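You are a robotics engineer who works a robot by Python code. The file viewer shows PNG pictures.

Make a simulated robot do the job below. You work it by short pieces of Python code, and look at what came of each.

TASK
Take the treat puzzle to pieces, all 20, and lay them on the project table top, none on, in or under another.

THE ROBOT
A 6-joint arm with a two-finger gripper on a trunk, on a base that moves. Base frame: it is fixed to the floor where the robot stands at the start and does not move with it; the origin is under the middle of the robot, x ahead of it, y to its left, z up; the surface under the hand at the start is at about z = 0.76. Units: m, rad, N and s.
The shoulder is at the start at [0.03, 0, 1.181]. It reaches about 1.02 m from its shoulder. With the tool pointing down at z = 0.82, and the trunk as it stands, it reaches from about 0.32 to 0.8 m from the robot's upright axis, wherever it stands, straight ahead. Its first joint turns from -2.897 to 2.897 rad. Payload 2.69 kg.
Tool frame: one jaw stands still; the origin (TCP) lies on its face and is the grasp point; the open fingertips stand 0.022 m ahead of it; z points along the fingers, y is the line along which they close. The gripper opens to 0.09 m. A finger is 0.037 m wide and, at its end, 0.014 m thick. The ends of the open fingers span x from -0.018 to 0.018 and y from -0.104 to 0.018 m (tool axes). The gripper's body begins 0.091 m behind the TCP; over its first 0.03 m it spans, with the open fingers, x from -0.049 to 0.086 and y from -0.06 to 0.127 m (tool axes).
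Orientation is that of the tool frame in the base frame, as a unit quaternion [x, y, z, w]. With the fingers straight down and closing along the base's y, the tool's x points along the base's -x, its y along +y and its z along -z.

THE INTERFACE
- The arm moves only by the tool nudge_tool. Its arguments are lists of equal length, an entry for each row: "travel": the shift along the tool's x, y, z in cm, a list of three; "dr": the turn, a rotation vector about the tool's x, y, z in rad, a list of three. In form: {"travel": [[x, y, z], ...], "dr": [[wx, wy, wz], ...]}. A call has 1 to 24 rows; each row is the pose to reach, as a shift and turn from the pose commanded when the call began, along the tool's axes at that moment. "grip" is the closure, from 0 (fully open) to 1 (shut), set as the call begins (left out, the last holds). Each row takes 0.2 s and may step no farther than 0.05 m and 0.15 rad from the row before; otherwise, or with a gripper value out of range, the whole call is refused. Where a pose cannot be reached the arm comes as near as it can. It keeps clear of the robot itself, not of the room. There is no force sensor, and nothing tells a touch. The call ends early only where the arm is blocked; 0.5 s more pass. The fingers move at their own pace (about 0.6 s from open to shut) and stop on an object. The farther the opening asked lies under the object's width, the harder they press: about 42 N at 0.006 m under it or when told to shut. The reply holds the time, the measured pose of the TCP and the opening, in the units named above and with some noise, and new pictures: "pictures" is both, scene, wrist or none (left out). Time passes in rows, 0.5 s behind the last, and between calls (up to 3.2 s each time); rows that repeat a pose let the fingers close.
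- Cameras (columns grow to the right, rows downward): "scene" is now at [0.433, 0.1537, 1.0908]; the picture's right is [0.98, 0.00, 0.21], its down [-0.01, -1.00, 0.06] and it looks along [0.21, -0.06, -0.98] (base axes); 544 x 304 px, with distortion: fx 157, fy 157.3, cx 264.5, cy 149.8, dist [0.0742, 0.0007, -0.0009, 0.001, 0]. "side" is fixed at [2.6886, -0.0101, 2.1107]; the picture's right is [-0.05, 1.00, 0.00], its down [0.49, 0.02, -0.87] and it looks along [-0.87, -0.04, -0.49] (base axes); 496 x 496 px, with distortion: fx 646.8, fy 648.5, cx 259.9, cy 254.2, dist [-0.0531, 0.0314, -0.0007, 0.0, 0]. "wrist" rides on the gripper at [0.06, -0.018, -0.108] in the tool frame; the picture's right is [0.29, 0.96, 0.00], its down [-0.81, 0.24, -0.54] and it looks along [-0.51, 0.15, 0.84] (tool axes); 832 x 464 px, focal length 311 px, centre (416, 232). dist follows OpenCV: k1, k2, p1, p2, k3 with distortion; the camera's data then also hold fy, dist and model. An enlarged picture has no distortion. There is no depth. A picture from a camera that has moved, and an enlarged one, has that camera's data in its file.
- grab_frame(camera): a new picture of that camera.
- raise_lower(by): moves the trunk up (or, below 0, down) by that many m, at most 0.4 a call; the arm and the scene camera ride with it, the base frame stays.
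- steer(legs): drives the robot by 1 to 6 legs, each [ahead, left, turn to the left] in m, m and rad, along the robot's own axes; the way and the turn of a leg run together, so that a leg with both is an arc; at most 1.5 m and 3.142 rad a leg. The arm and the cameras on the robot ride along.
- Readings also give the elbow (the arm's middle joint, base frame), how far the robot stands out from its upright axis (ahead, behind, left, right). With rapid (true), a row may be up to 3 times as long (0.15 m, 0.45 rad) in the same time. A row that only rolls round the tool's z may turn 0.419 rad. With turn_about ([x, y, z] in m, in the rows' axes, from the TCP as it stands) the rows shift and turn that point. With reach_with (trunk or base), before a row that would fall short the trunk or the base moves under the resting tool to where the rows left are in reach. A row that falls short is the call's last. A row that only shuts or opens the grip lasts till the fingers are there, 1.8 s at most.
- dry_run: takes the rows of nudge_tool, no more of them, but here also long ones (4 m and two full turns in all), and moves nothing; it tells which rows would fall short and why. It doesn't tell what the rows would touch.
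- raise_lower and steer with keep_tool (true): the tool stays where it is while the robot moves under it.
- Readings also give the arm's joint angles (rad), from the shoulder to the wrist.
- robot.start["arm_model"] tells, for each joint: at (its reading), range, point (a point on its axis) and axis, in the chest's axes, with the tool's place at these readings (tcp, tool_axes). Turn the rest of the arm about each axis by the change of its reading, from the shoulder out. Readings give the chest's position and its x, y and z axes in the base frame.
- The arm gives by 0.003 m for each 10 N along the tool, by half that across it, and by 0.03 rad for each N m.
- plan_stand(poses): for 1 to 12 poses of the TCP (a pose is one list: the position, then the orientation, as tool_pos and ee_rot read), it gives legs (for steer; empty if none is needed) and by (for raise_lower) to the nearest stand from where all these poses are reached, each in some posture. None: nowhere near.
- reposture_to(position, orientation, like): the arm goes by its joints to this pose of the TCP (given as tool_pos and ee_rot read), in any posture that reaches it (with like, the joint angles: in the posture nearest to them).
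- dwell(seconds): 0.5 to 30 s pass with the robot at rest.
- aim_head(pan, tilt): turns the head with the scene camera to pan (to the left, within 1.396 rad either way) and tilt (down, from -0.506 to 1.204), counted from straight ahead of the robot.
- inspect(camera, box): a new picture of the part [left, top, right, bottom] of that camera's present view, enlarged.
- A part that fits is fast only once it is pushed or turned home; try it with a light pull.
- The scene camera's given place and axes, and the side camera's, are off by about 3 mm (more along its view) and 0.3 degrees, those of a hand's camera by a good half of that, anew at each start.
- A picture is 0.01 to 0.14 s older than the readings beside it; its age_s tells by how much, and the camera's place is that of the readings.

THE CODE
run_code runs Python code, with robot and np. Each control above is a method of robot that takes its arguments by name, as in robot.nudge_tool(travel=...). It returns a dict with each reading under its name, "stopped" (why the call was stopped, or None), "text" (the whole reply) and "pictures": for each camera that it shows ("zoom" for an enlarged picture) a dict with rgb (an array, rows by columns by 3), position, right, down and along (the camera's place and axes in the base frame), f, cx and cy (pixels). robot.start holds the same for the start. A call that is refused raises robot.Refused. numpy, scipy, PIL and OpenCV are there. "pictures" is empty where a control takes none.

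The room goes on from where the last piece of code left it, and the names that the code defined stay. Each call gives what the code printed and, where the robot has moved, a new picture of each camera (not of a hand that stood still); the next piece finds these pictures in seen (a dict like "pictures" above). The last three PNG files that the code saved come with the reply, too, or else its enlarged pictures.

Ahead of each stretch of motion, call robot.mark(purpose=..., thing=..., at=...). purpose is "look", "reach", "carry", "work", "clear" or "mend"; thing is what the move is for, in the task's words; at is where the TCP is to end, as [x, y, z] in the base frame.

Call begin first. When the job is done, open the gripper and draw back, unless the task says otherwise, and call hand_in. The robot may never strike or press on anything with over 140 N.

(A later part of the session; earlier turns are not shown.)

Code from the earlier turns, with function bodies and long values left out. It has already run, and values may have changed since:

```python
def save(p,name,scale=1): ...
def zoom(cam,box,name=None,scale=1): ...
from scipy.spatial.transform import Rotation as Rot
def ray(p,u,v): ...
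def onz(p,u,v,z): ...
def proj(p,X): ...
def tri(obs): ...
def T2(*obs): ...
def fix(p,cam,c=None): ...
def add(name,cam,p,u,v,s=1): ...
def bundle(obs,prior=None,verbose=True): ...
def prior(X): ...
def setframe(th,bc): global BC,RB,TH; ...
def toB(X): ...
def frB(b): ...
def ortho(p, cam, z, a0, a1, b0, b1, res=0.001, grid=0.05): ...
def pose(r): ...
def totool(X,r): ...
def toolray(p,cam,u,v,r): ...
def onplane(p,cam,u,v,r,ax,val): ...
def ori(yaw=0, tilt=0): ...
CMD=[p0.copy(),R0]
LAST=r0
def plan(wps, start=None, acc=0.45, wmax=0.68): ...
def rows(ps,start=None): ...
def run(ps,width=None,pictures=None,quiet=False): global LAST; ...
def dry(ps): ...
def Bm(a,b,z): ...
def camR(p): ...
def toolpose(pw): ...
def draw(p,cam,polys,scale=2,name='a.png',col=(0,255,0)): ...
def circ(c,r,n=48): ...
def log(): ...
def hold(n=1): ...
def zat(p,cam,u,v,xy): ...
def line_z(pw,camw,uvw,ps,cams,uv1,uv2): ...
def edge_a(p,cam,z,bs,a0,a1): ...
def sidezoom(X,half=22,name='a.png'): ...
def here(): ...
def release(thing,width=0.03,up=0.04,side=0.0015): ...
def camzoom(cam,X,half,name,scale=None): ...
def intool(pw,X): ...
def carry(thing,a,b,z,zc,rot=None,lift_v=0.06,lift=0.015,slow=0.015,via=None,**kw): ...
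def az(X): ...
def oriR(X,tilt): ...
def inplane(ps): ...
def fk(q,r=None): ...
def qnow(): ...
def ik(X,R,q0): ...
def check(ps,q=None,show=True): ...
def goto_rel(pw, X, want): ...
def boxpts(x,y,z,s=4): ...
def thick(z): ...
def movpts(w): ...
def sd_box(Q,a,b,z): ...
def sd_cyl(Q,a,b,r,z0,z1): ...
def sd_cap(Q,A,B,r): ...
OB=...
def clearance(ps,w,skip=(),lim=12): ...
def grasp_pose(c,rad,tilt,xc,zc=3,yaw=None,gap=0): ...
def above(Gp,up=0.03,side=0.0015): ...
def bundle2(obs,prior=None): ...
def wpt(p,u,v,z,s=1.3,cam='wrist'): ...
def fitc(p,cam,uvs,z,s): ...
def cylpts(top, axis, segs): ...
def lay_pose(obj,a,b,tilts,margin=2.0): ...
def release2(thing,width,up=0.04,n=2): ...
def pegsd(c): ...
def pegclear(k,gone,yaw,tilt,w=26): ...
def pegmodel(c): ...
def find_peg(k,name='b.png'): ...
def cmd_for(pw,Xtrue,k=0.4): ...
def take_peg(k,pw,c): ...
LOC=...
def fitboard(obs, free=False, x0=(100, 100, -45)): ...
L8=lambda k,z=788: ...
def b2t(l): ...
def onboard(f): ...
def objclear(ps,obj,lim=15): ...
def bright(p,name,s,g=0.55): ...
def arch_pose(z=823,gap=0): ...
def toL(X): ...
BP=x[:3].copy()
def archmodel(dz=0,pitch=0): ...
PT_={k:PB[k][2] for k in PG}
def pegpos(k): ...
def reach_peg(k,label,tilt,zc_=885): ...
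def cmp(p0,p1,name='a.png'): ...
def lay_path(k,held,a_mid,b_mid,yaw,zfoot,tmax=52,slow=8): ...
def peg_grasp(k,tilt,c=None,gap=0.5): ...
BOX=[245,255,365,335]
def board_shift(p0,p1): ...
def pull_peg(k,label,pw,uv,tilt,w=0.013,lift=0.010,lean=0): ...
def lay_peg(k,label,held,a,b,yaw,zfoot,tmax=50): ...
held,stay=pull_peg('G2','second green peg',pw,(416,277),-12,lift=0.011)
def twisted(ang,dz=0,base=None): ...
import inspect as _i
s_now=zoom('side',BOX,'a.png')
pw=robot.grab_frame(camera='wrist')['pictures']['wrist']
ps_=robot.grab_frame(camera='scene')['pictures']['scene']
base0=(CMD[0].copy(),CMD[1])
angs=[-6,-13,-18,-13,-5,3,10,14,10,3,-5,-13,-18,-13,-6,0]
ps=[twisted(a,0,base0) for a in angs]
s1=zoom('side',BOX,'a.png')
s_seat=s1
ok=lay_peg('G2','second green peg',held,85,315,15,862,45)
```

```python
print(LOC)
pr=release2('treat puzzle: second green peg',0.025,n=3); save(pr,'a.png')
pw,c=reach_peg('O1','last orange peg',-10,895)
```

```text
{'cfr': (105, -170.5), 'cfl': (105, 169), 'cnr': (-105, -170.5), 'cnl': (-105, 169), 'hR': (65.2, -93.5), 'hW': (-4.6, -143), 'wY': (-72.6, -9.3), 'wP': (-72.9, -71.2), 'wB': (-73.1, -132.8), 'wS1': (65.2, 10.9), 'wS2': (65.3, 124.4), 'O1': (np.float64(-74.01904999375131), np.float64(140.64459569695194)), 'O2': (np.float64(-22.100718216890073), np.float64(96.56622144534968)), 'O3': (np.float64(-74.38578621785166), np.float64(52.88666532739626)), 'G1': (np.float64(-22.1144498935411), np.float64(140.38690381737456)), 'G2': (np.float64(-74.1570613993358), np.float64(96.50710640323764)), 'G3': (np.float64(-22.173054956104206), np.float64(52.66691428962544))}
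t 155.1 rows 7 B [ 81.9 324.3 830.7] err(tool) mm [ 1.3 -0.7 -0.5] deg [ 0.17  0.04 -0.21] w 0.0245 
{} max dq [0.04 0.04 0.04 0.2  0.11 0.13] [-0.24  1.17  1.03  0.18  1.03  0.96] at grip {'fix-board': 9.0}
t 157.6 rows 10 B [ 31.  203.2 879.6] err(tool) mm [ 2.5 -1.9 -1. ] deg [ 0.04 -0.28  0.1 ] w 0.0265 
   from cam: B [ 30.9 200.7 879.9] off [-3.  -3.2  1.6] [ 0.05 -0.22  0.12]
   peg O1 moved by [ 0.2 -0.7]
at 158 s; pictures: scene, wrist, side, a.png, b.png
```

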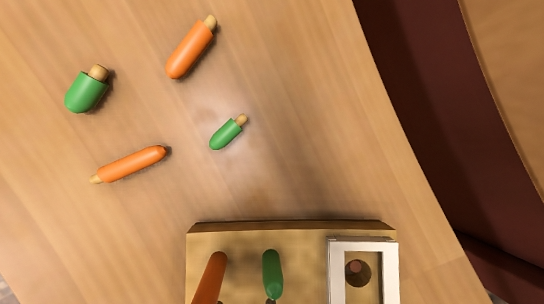

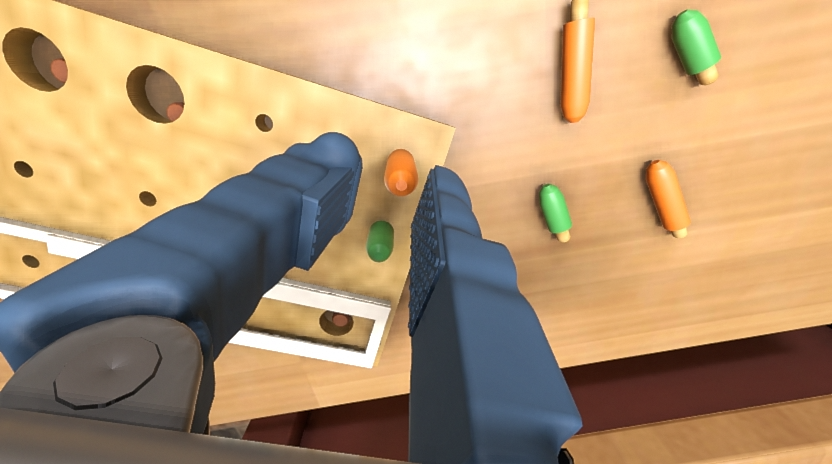

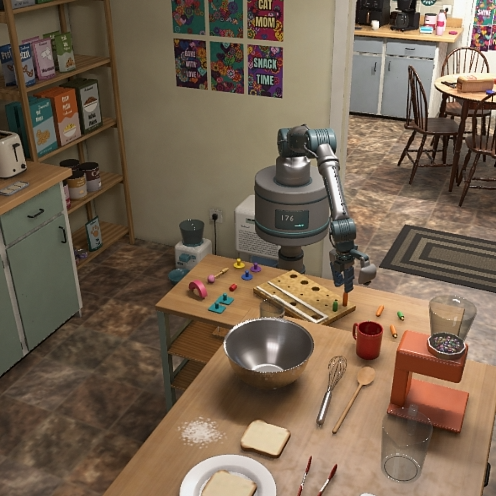

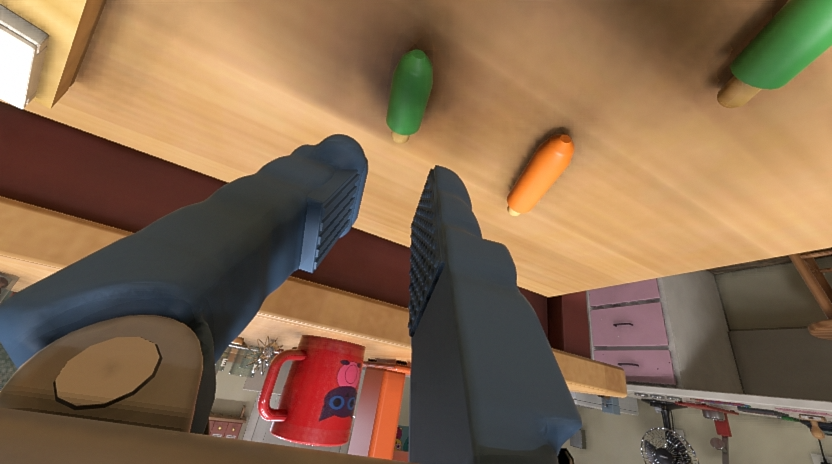

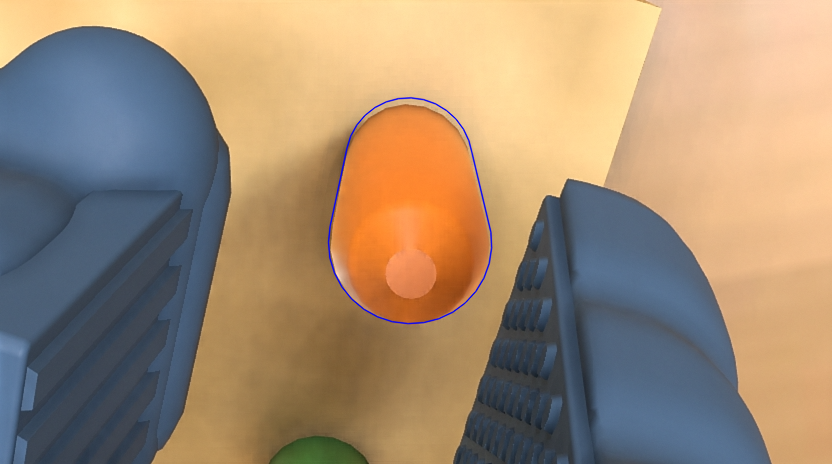

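```python
def twist_path(base,top_,ax_,keys,lift,step=8.0):
    X,R=base; axp=X+R.apply((top_+ax_*20)/1000)
    A=[]
    for a0,a1 in zip(keys[:-1],keys[1:]):
        n=int(np.ceil(abs(a1-a0)/step*1.25)); t=np.arange(1,n+1)/n
        A+=list(a0+(a1-a0)*(0.55*t+0.45*(3*t*t-2*t**3)))
    A=np.array(A); cum=np.cumsum(np.abs(np.diff(np.r_[keys[0],A]))); fr=np.minimum(1,0.15+cum/cum[-1])
    out=[]
    for a,f_ in zip(A,fr):
        Q=Rot.from_euler('z',a,degrees=True); out.append((axp+Q.apply(X-axp)+[0,0,lift*f_],Q*R))
    return out
def pull_peg2(k,label,pw,uv,tilt,keys,w=0.013,lift=0.0135,go=True):
    c=toB(wpt(pw,*uv,PT_[k],1))*1000; print('   top',c-pegpos(k))
    Gp,xc,zc=peg_grasp(k,tilt,c,gap=0.8)
    top_=Gp[1].inv().apply(Bm(*c)-Gp[0])*1000; top_[1]=-8; ax_=Gp[1].inv().apply([0,0,-1])
    tp=twist_path(Gp,top_,ax_,keys,lift); cl=clearance(tp,17,skip=[k],lim=12); print('twist rows',len(tp),cl)
    if not go or any(v<4 for n,v in cl.items()): return None,False
    run(plan([(cmd_for(pw,Gp[0]),Gp[1],0.08)])); log()
    r=run(hold(1),width=w); pt,Rt=log(); assert 0.014<r['grip_width']<0.02
    top_=Rt.inv().apply(Bm(*c)-pt)*1000; top_[1]=-8; ax_=Rt.inv().apply([0,0,-1]); ax_[1]=0; L=60 if k[0]=='O' else 38
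    s0=zoom('side',BOX); tp=twist_path((CMD[0].copy(),CMD[1]),top_,ax_,keys,lift)
    robot.mark(purpose='work',thing='treat puzzle: '+label,at=tp[-1][0].tolist())
    run(tp); log()
    s1=zoom('side',BOX); sh=board_shift(s0,s1); print('   board shift px',sh); cmp(s0,s1,'b.png'); sidezoom(Bm(c[0],c[1],800),25,'c.png')
    stay=all(abs(a)<=2 and abs(b)<=2 for a,b,m in sh if m>0.8) and sum(m>0.8 for a,b,m in sh)>=3
    return (top_,ax_,cylpts(top_,ax_,[(0,3.3),(10,9),(L,9),(L,5),(L+11.5,5),(L+13,3.5)]),L),stay
held,stay=pull_peg2('O1','last orange peg',pw,(411,273),-10,[0,-42,42]); print(stay)
```

```text
top [ 0.7876 -0.7576  0.    ]
twist rows 21 {'fix-board': 11.5, 'fix-G1': 9.9}
t 159.0 rows 5 B [ 32.6 201.3 821.7] err(tool) mm [ 1.3 -1.9 -1.2] deg [ 0.05 -0.28 -0.  ] w 0.0265 
   from cam: B [ 32.7 199.8 821.7] off [-1.7 -2.8  1.5] [-0.01 -0.26  0.1 ]
t 160.3 rows 1 B [ 32.2 201.3 821.2] err(tool) mm [ 1.6 -2.1 -0.7] deg [-0.02 -0.13  0.1 ] w 0.0165 
   from cam: B [ 32.3 199.9 821.3] off [-2.1 -2.7  1. ] [-0.01 -0.2   0.16]
t 164.9 rows 21 B [ 28.7 206.5 835.7] err(tool) mm [ 0.8 -0.7 -1.8] deg [ 0.28 -0.02  0.02] w 0.0165 
   from cam: B [ 28.1 207.  835.8] off [-0.8 -0.2  2. ] [ 0.27 -0.04  0.25]
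   board shift px [(1, 0, 0.9), (0, 0, 0.97), (0, 0, 0.98), (1, 0, 0.99)]
True
at 165 s; pictures: scene, wrist, side, b.png, c.png
```

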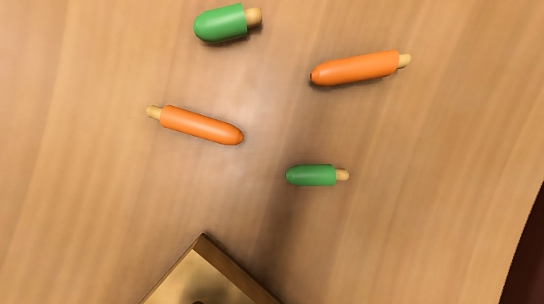

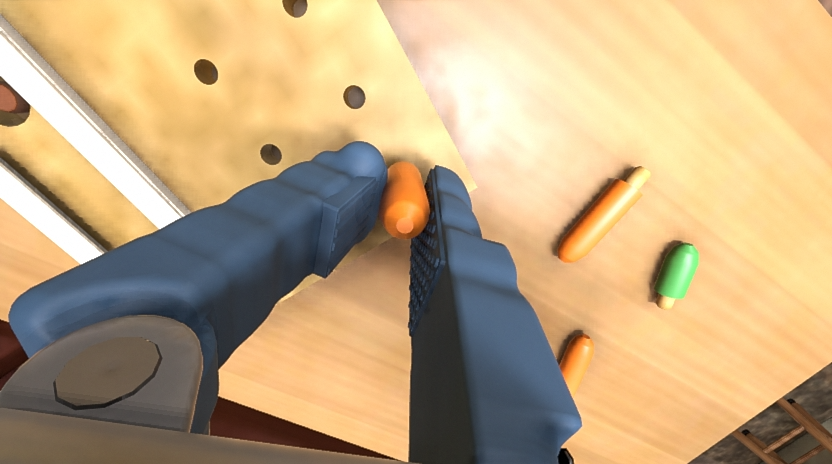

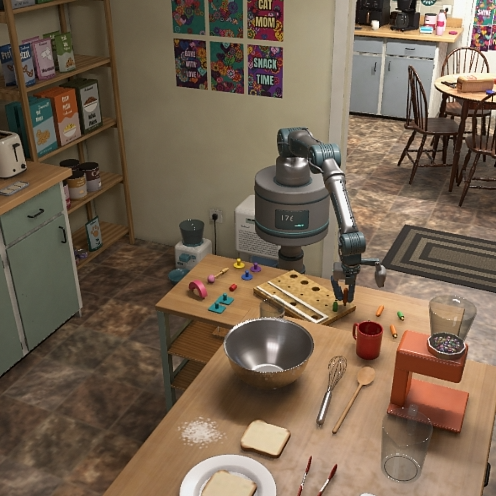

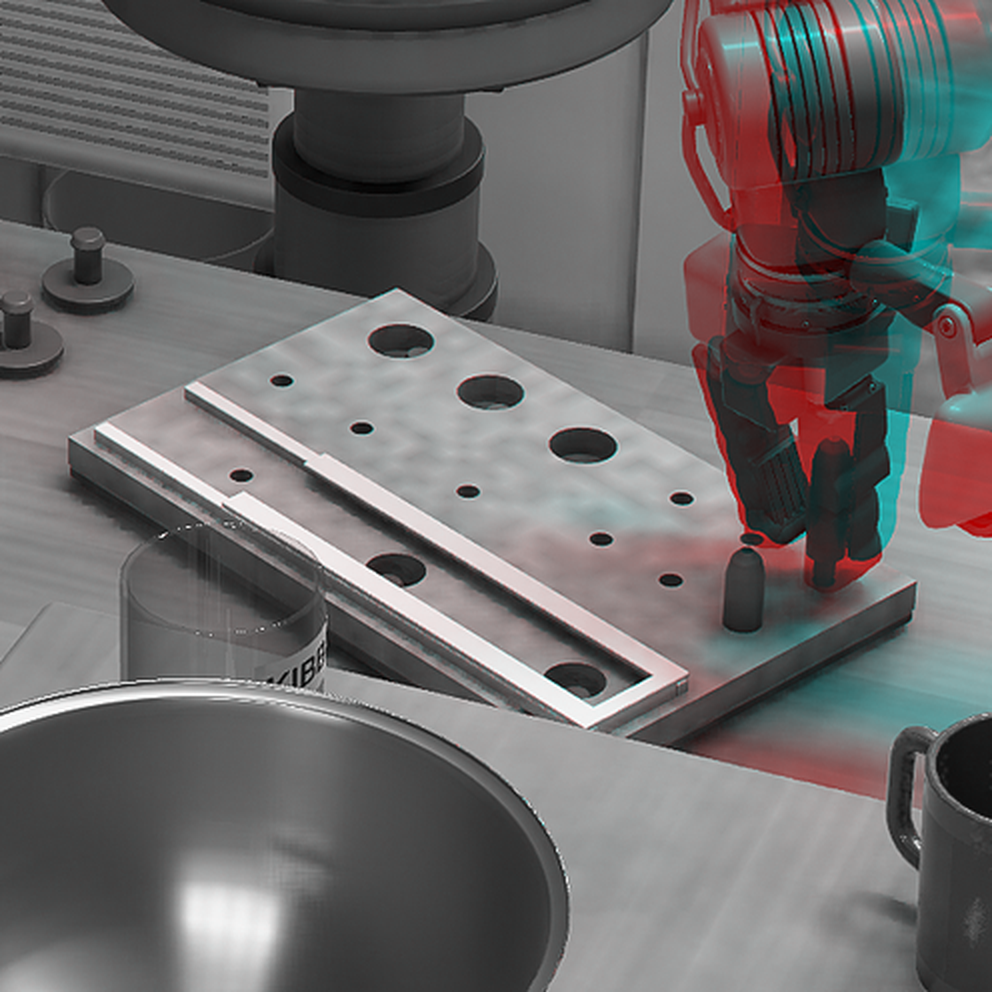

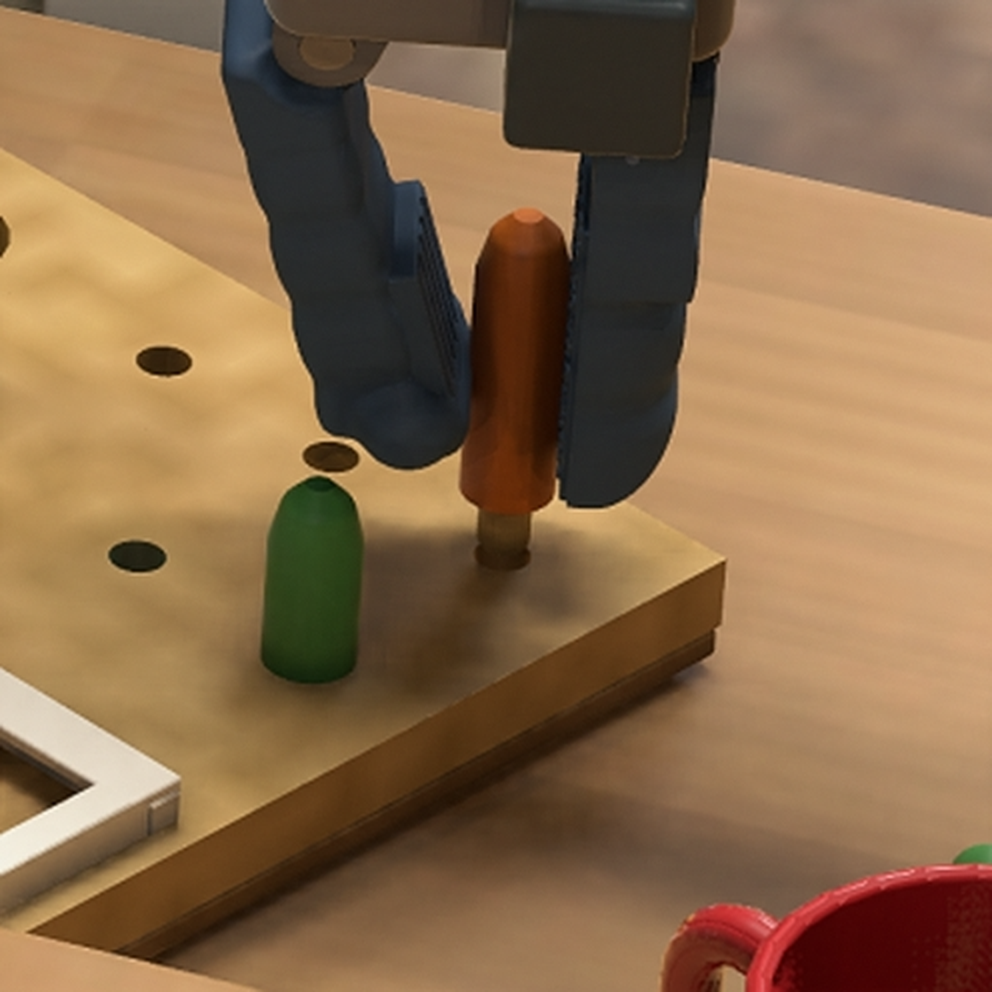

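```python
s_seat=zoom('side',BOX)
ok=lay_peg('O1','last orange peg',held,180,335,20,850,45)
if ok: print(board_shift(s_seat,zoom('side',BOX)))
```

```text
tilt 45.0 rows 14 {'fix-table': 5.4} peg clear {} max dq [0.02 0.1  0.12 0.2  0.11 0.19] [-0.39  1.59  0.56 -0.88  0.38  1.15] min elbow 0.56
t 169.0 rows 14 B [179.1 341.6 799.8] err(tool) mm [-0.9 -1.8 -4.5] deg [ 0.32  0.07 -0.14] w 0.0165 
   from cam: B [177.9 342.1 800.5] off [-2.9 -2.1  4.5] [ 0.21  0.08 -0.05]
[(12, -6, 0.43), (0, 0, 0.98), (0, 0, 0.99), (0, 0, 1.0)]
at 169 s; pictures: scene, wrist, side, a.png
```

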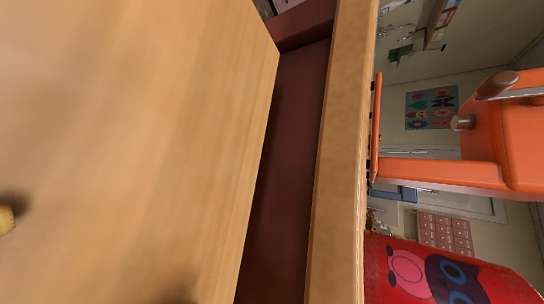

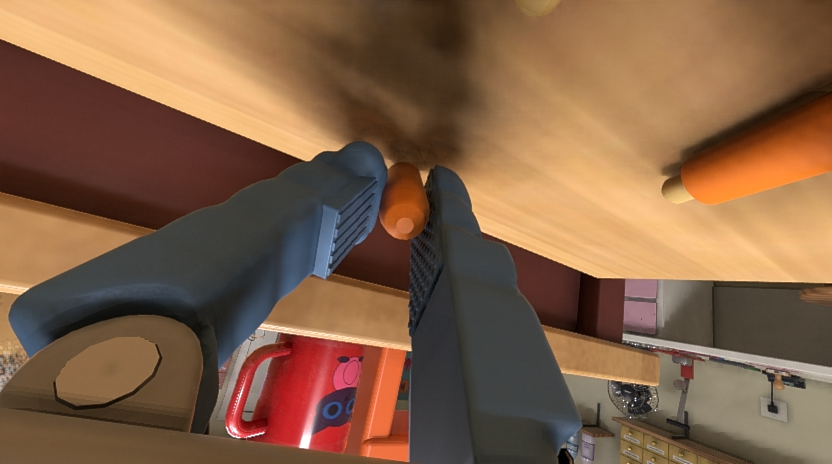

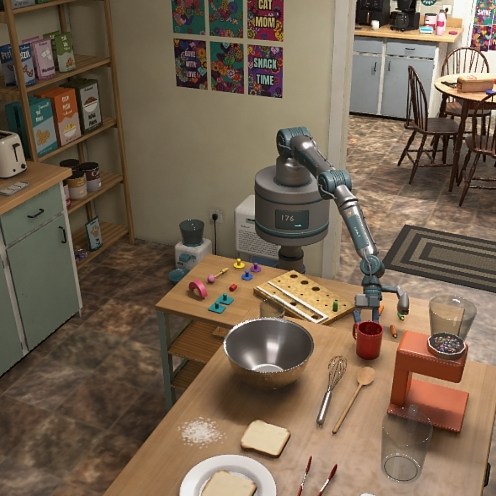

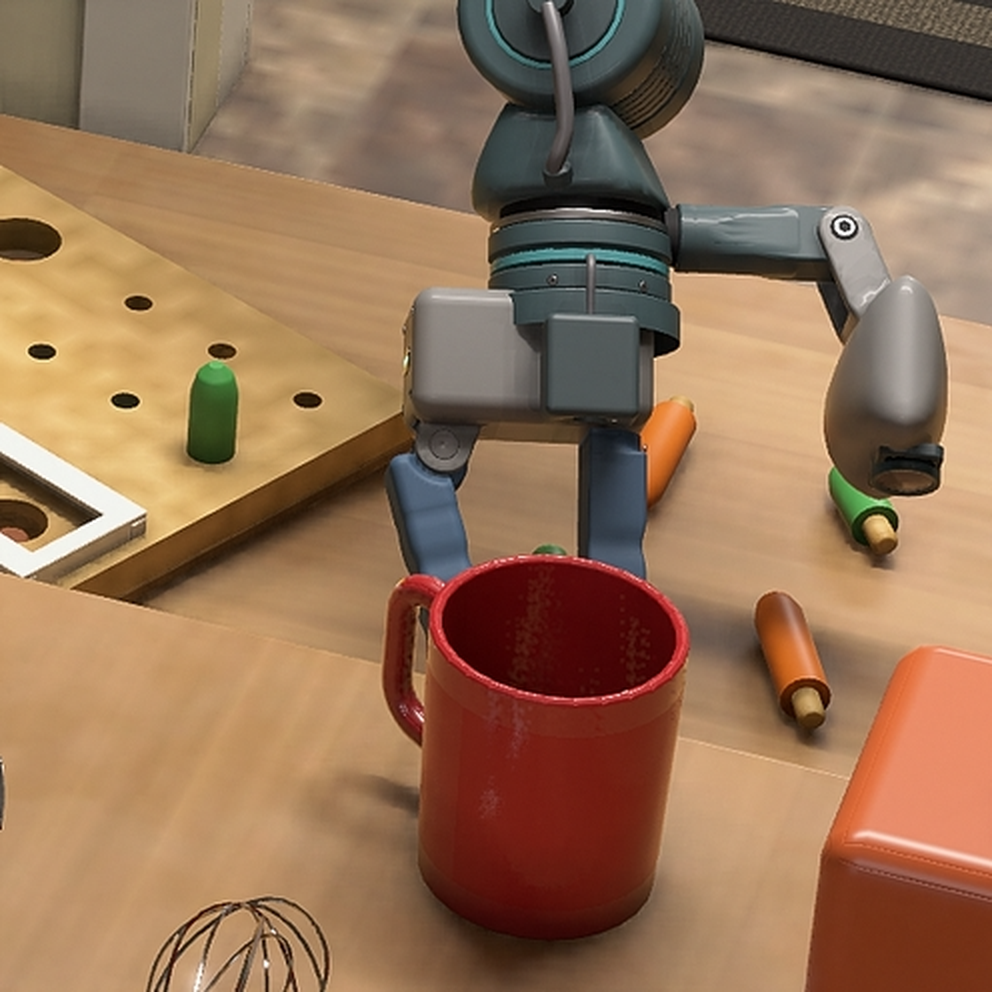

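```python
c_=CMD[0]+[0,0,-0.002]; yv=CMD[1].apply([0,1,0]); end=c_+yv*0.002+[0,0,0.045]
robot.mark(purpose='clear',thing='treat puzzle: last orange peg',at=end.tolist())
r=run([(c_,CMD[1])]*3+plan([(c_+yv*0.002+[0,0,0.003],None,0.03,0.001),(end,None,0.13)],start=(c_,CMD[1])),width=0.025,pictures='wrist'); save(r['pictures']['wrist'],'a.png')
pw,c=reach_peg('G1','last green peg',-8,875)
```

```text
t 170.8 rows 7 B [176.8 345.  839.8] err(tool) mm [ 1.9  0.2 -3.1] deg [-0.17  0.19  0.19] w 0.025 
{} max dq [0.03 0.07 0.06 0.17 0.09 0.09] [-0.2   1.26  0.89  0.14  1.06  0.94] at grip {'fix-board': 1.3, 'mov-board': 9.8}
t 174.1 rows 11 B [ 70.  183.8 857.8] err(tool) mm [ 1.2 -2.7 -1.2] deg [-0.1 -0.1  0. ] w 0.0273 
   from cam: B [ 70.6 184.2 856.1] off [-1.5 -1.6 -0.4] [-0.08 -0.14  0.  ]
   peg G1 moved by [2. 1.]
at 174 s; pictures: scene, wrist, side, a.png, b.png
```

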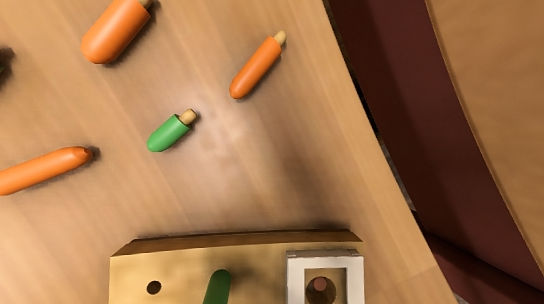

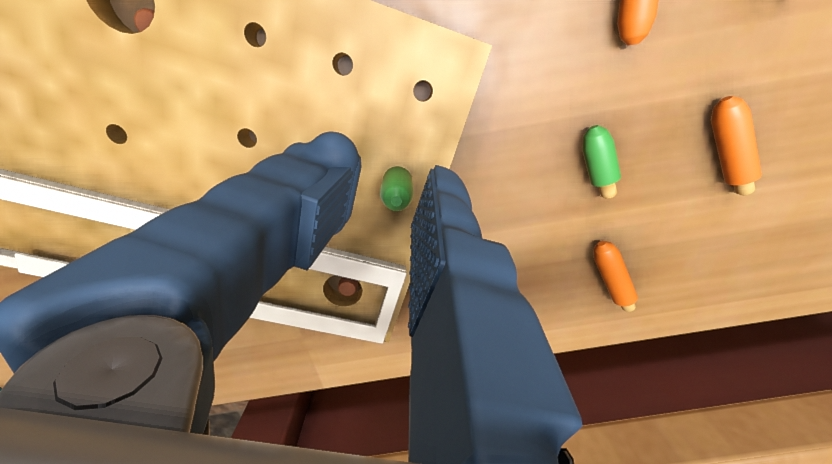

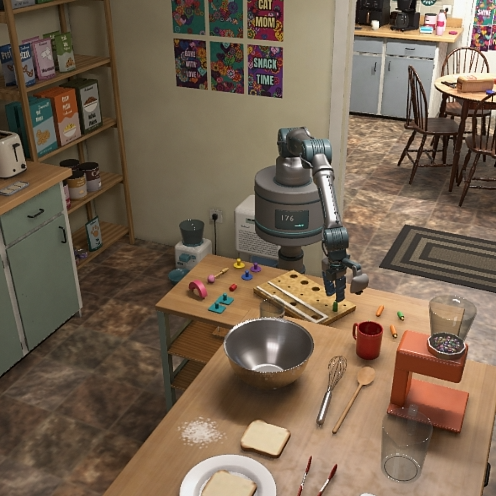

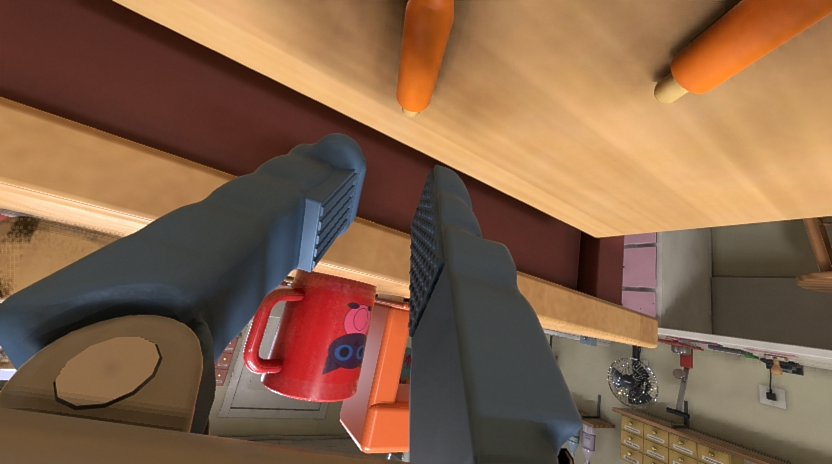

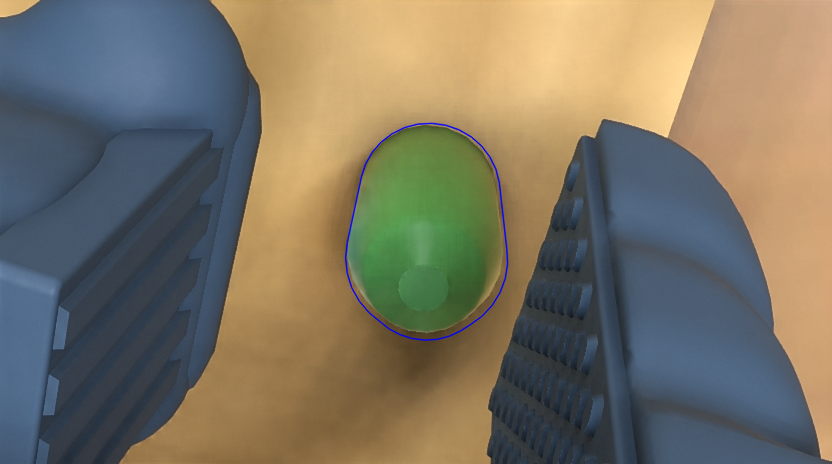

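```python
src=_i.getsource(pull_peg2).replace("any(v<4 for n,v in cl.items())","any(v<(2 if n=='fix-board' else 4) for n,v in cl.items())")
exec(src)
held,stay=pull_peg2('G1','last green peg',pw,(423,288),-8,[0,-40,40]); print(stay)
```

```text
top [1.6556 0.7963 0.    ]
twist rows 20 {'fix-board': 3.8}
t 175.4 rows 4 B [ 71.1 185.1 814. ] err(tool) mm [ 1.7 -1.  -0.9] deg [-0.09 -0.09 -0.1 ] w 0.0273 
   from cam: B [ 72.1 184.4 814.9] off [-0.9 -1.   2.1] [ 0.   -0.14 -0.02]
t 176.3 rows 1 B [ 71.1 184.8 813.5] err(tool) mm [ 1.4 -1.3 -0.5] deg [ 0.07 -0.29  0.01] w 0.0163 
   from cam: B [ 70.9 184.6 814.2] off [-2.  -0.8  1.4] [ 0.11 -0.29  0.02]
t 180.6 rows 20 B [ 65.6 181.9 827. ] err(tool) mm [ 1.8 -0.4 -0.4] deg [ 0.23  0.03 -0.04] w 0.0163 
   from cam: B [ 64.9 182.5 827.3] off [-2.3 -0.3  1. ] [ 0.08  0.08 -0.09]
   board shift px [(1, -1, 0.29), (0, 0, 0.94), (0, 0, 1.0), (0, 0, 1.0)]
True
at 181 s; pictures: scene, wrist, side, b.png, c.png
```

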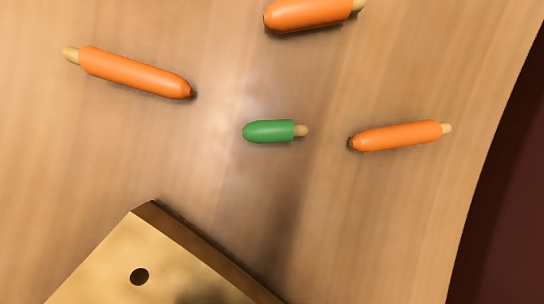

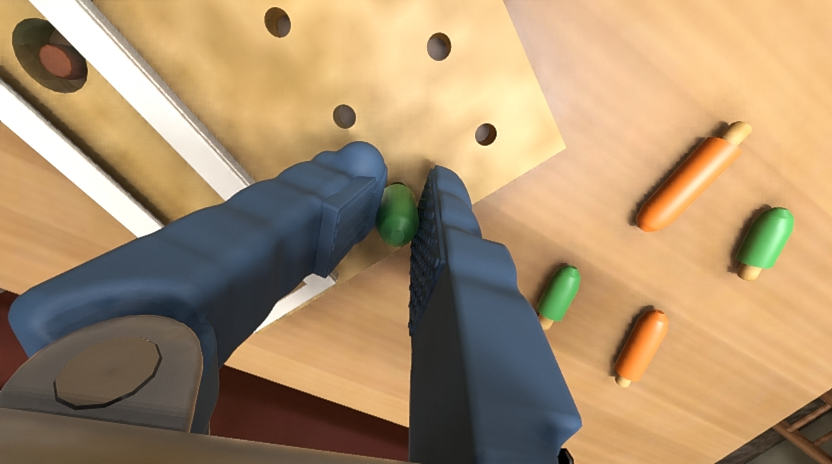

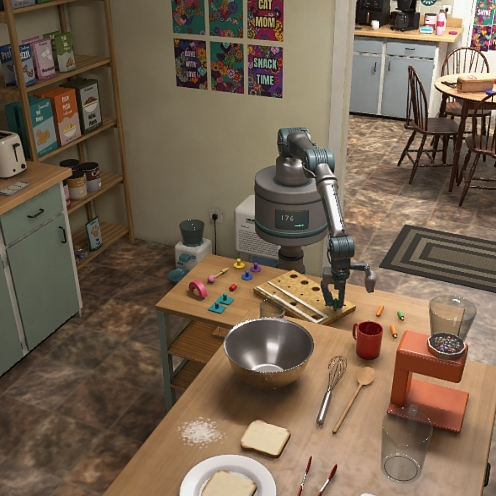

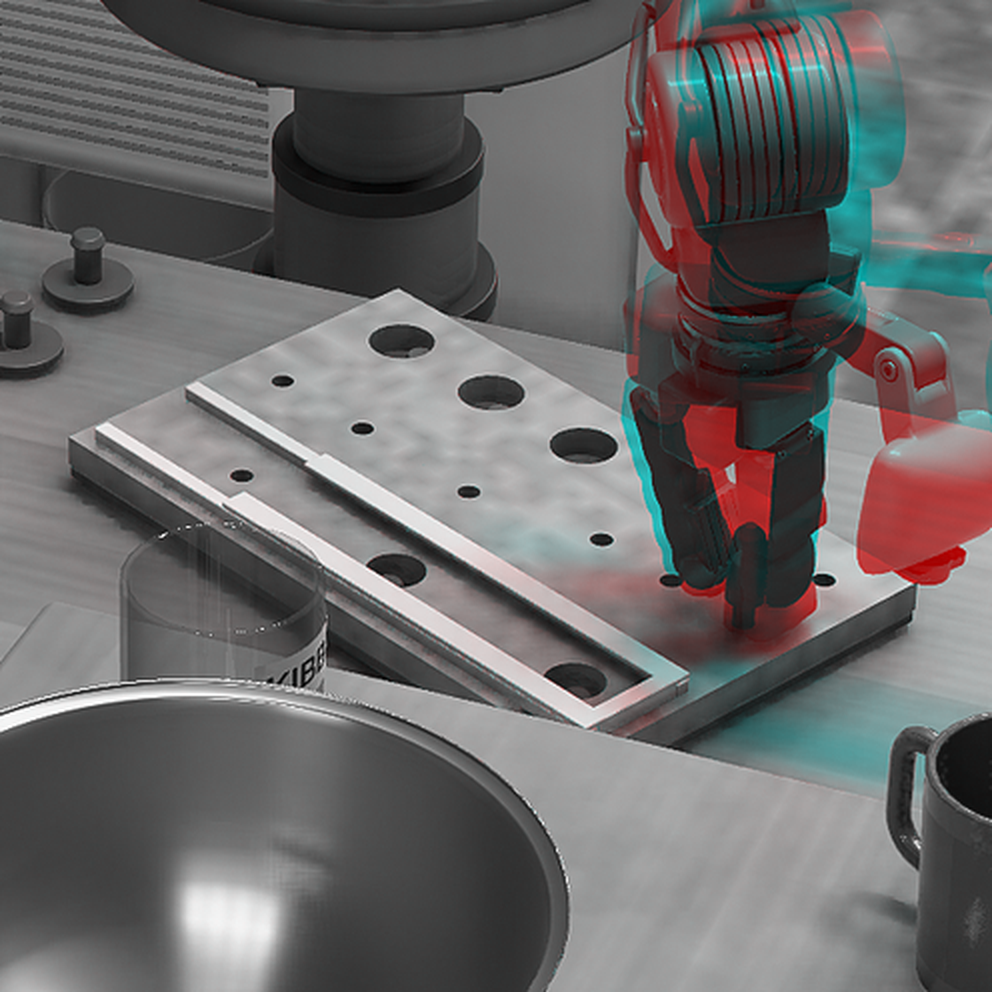

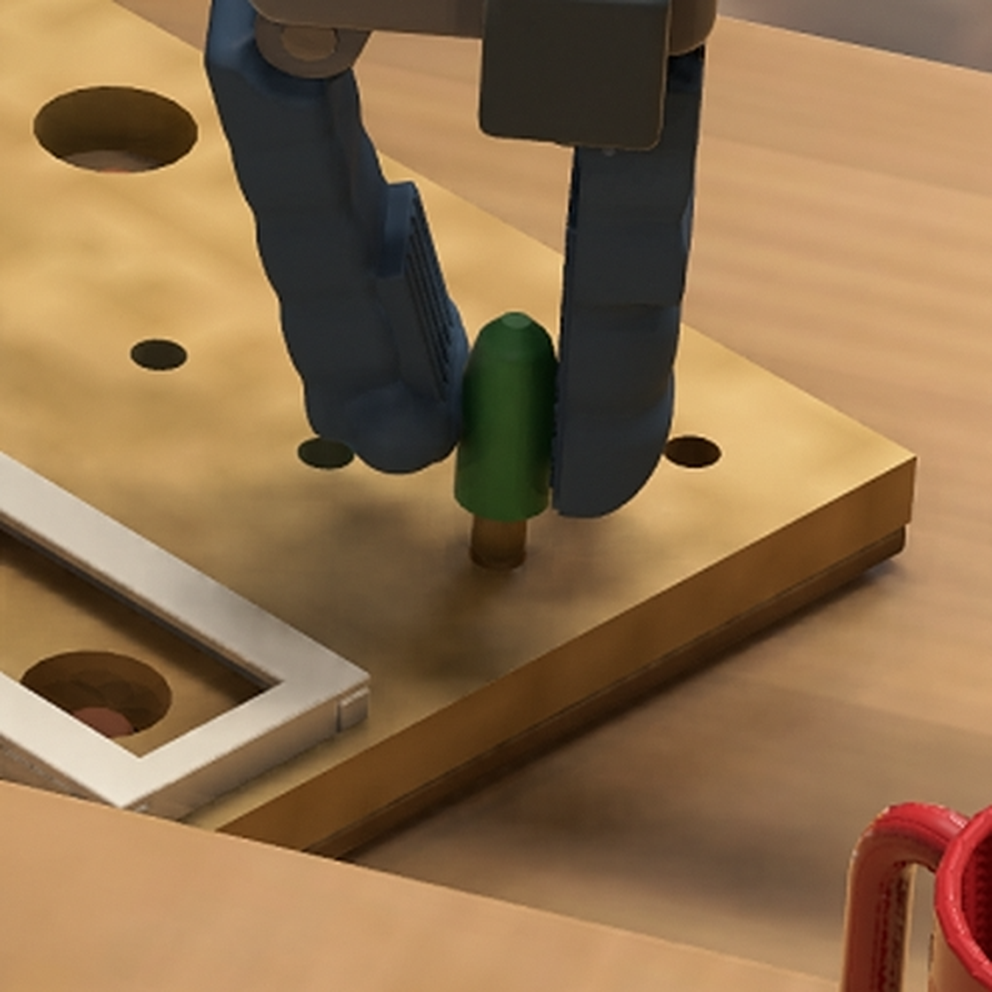

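```python
s_seat=zoom('side',BOX)
ok=lay_peg('G1','last green peg',held,170,272,15,815,45)
if ok: print(board_shift(s_seat,zoom('side',BOX)))
```

```text
tilt 31.0 rows 11 {'fix-table': 0.6, 'mov-table': 11.4} peg clear {} max dq [0.02 0.08 0.1  0.13 0.11 0.13] [-0.33  1.47  0.72 -0.48  0.5   0.82] min elbow 0.72
t 183.2 rows 11 B [165.9 279.8 793.2] err(tool) mm [-0.   0.1 -2.5] deg [-0.09 -0.27  0.2 ] w 0.0163 
   from cam: B [167.5 278.7 794.1] off [ 0.3 -1.4  3.1] [-0.14 -0.25  0.32]
[(-12, 7, 0.42), (0, 0, 0.93), (0, 0, 0.99), (0, 0, 1.0)]
at 183 s; pictures: scene, wrist, side, a.png
```

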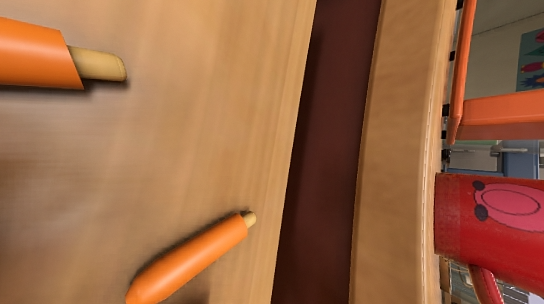

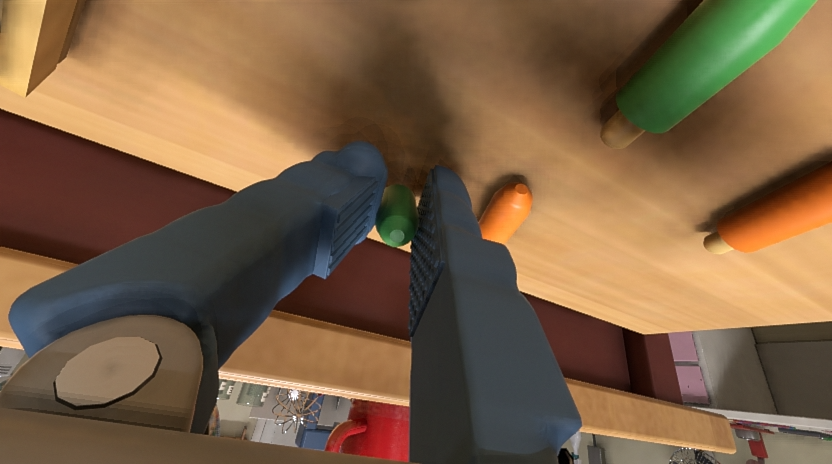

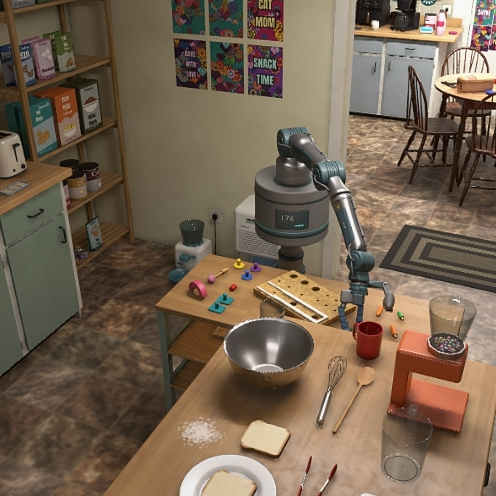

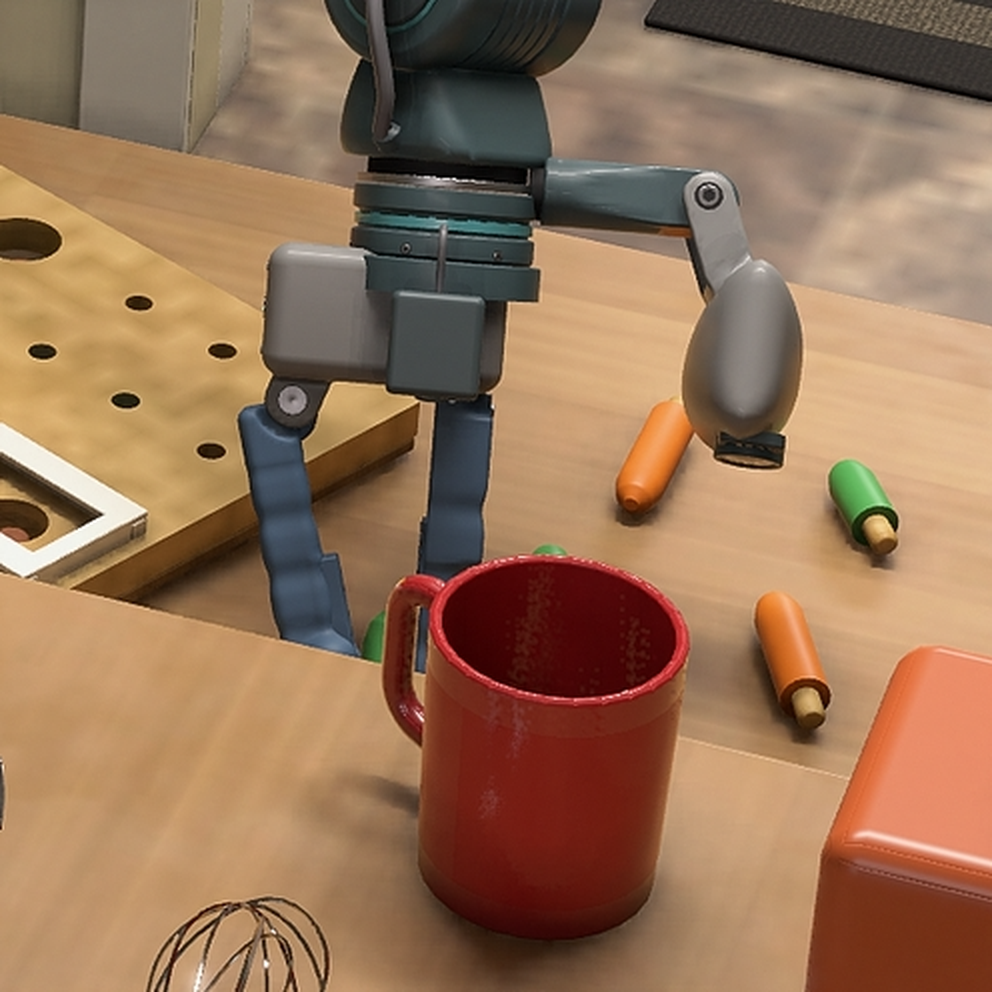

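```python
print(list(OB))
print(robot.start['arm_model'])
print(LAST['text'])
zoom('wrist',[0,0,240,134],'a.png');
```

```text
['table', 'board', 'rail', 'lip', 'wand', 'Y', 'P', 'B', 'Rl', 'S1l', 'S2l', 'O3l', 'archl', 'G3l', 'O2l', 'G2l', 'O1l', 'G1l']
{'at': [-0.11484, 0.2981, 0.0, 2.30349, -0.00035, 0.53861, 0.11502], 'range': [[-2.86234, 2.86234], [-1.46608, 2.05949], [0.0, 0.0], [0.03491, 2.56563], [-2.86234, 2.86234], [-2.00713, 2.00713], [-3.00197, 3.00197]], 'point': [[0.0277, -0.0002, -0.1724], [0.0273, -0.0002, 0.0007], [0.0625, 0.0038, 0.1171], [0.1823, 0.0177, 0.3772], [0.2774, 0.0286, 0.295], [0.4079, 0.0437, 0.0769], [0.4082, 0.0437, 0.0069]], 'axis': [[0.0023, 0.0002, -1.0], [-0.1146, 0.9934, -0.0001], [0.0, 0.0, 0.0], [-0.1146, 0.9934, -0.0001], [0.5126, 0.0591, -0.8566], [-0.115, 0.9934, -0.0003], [0.0036, 0.0002, -1.0]], 'slides': [False, False, False, False, False, False, False], 'tcp': [0.4088, 0.0437, -0.1611], 'tool_axes': [[-1.0, -0.0002, -0.0036], [-0.0002, 1.0, 0.0002], [0.0036, 0.0002, -1.0]]}
time_s: 183.2
tool_pos: [0.8474, 0.2265, 0.7907]
ee_rot: [0.056, 0.961, -0.014, 0.269]
grip_width: 0.0163
joint angles: [-0.333, 1.452, 0.0, 0.759, -0.508, 0.475, 0.852]
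elbow: [0.4157, 0.1336, 1.1865]
joints allow a turn about the tool's z of: [2.094, -3.84]
trunk travel left (down, up): [-0.25, 0.29]
robot x, y, heading: [-0.0006, 0.0016, -0.002]
stands out: [0.873, 0.27, 0.363, 0.27]
chest position: [0.0043, 0.0018, 1.1808]
chest axes: [[1.0, 0.0001, -0.0043], [-0.0001, 1.0, -0.0013], [0.0043, 0.0013, 1.0]]
head pan, tilt: [-0.216, 0.061]
at 183 s; pictures: a.png
```

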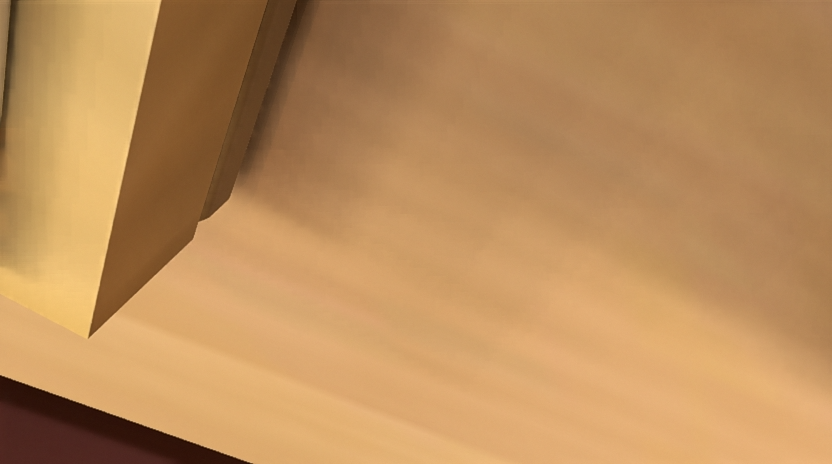

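```python
pz=zoom('wrist',[0,0,240,134]); q=fix(pz,'wrist')
c0=toB(wpt(pz,89,338,788,1))*1000; print('far-left corner',c0,'model',b2t((105,169,788)))
for z in (788,774,768,762.3):
    print(z,[np.round(proj(q,Bm(*(c0[:2]+Rot.from_euler('z',BP[2],degrees=True).apply([-d,-d,0])[:2]),z))) for d in (0,1,2)])
# push simulation
feet=np.array([[75,140],[75,-140],[-75,140],[-75,-140.]])
def wrench(v,w,h=24,mu=1):
    N=np.ones(4)/4
    for it in range(5):
        U=v+w*np.c_[-feet[:,1],feet[:,0]]; F=(U/np.linalg.norm(U,axis=1)[:,None])*N[:,None]*mu; Ft=F.sum(0)
        N=0.25+h*(Ft[0]*feet[:,0]/(4*75**2)+Ft[1]*feet[:,1]/(4*140**2))
    return Ft,(feet[:,0]*F[:,1]-feet[:,1]*F[:,0]).sum()
for bf in (5,20,30,45):
    d=np.array([-111-32,bf-38.]); dth=np.radians(25.5); dl=Rot.from_euler('z',12.25,degrees=True).apply(np.r_[d,0])[:2]
    F,M=wrench(dl,dth); b0=(105*F[1]-M)/F[0]; print(bf,'force',np.round(F,2),'ratio',round(F[1]/F[0],2),'line at b0',round(b0))
pw_=robot.grab_frame(camera='wrist')['pictures']['wrist']
s=zoom('side',[215,280,405,400],'b.png',2)
```

```text
far-left corner [198.4199 145.2906 788.    ] model [197.1191 146.2693 788.    ]
788 [array([ 89., 338.]), array([ 75., 326.]), array([ 60., 313.])]
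774 [array([188., 243.]), array([176., 231.]), array([163., 218.])]
768 [array([227., 206.]), array([215., 193.]), array([203., 180.])]
762.3 [array([262., 172.]), array([251., 159.]), array([240., 146.])]
5 force [-0.81 -0.5 ] ratio 0.62 line at b0 98
20 force [-0.86 -0.41] ratio 0.48 line at b0 81
30 force [-0.89 -0.35] ratio 0.39 line at b0 70
45 force [-0.92 -0.25] ratio 0.27 line at b0 55
at 183 s; pictures: b.png
```

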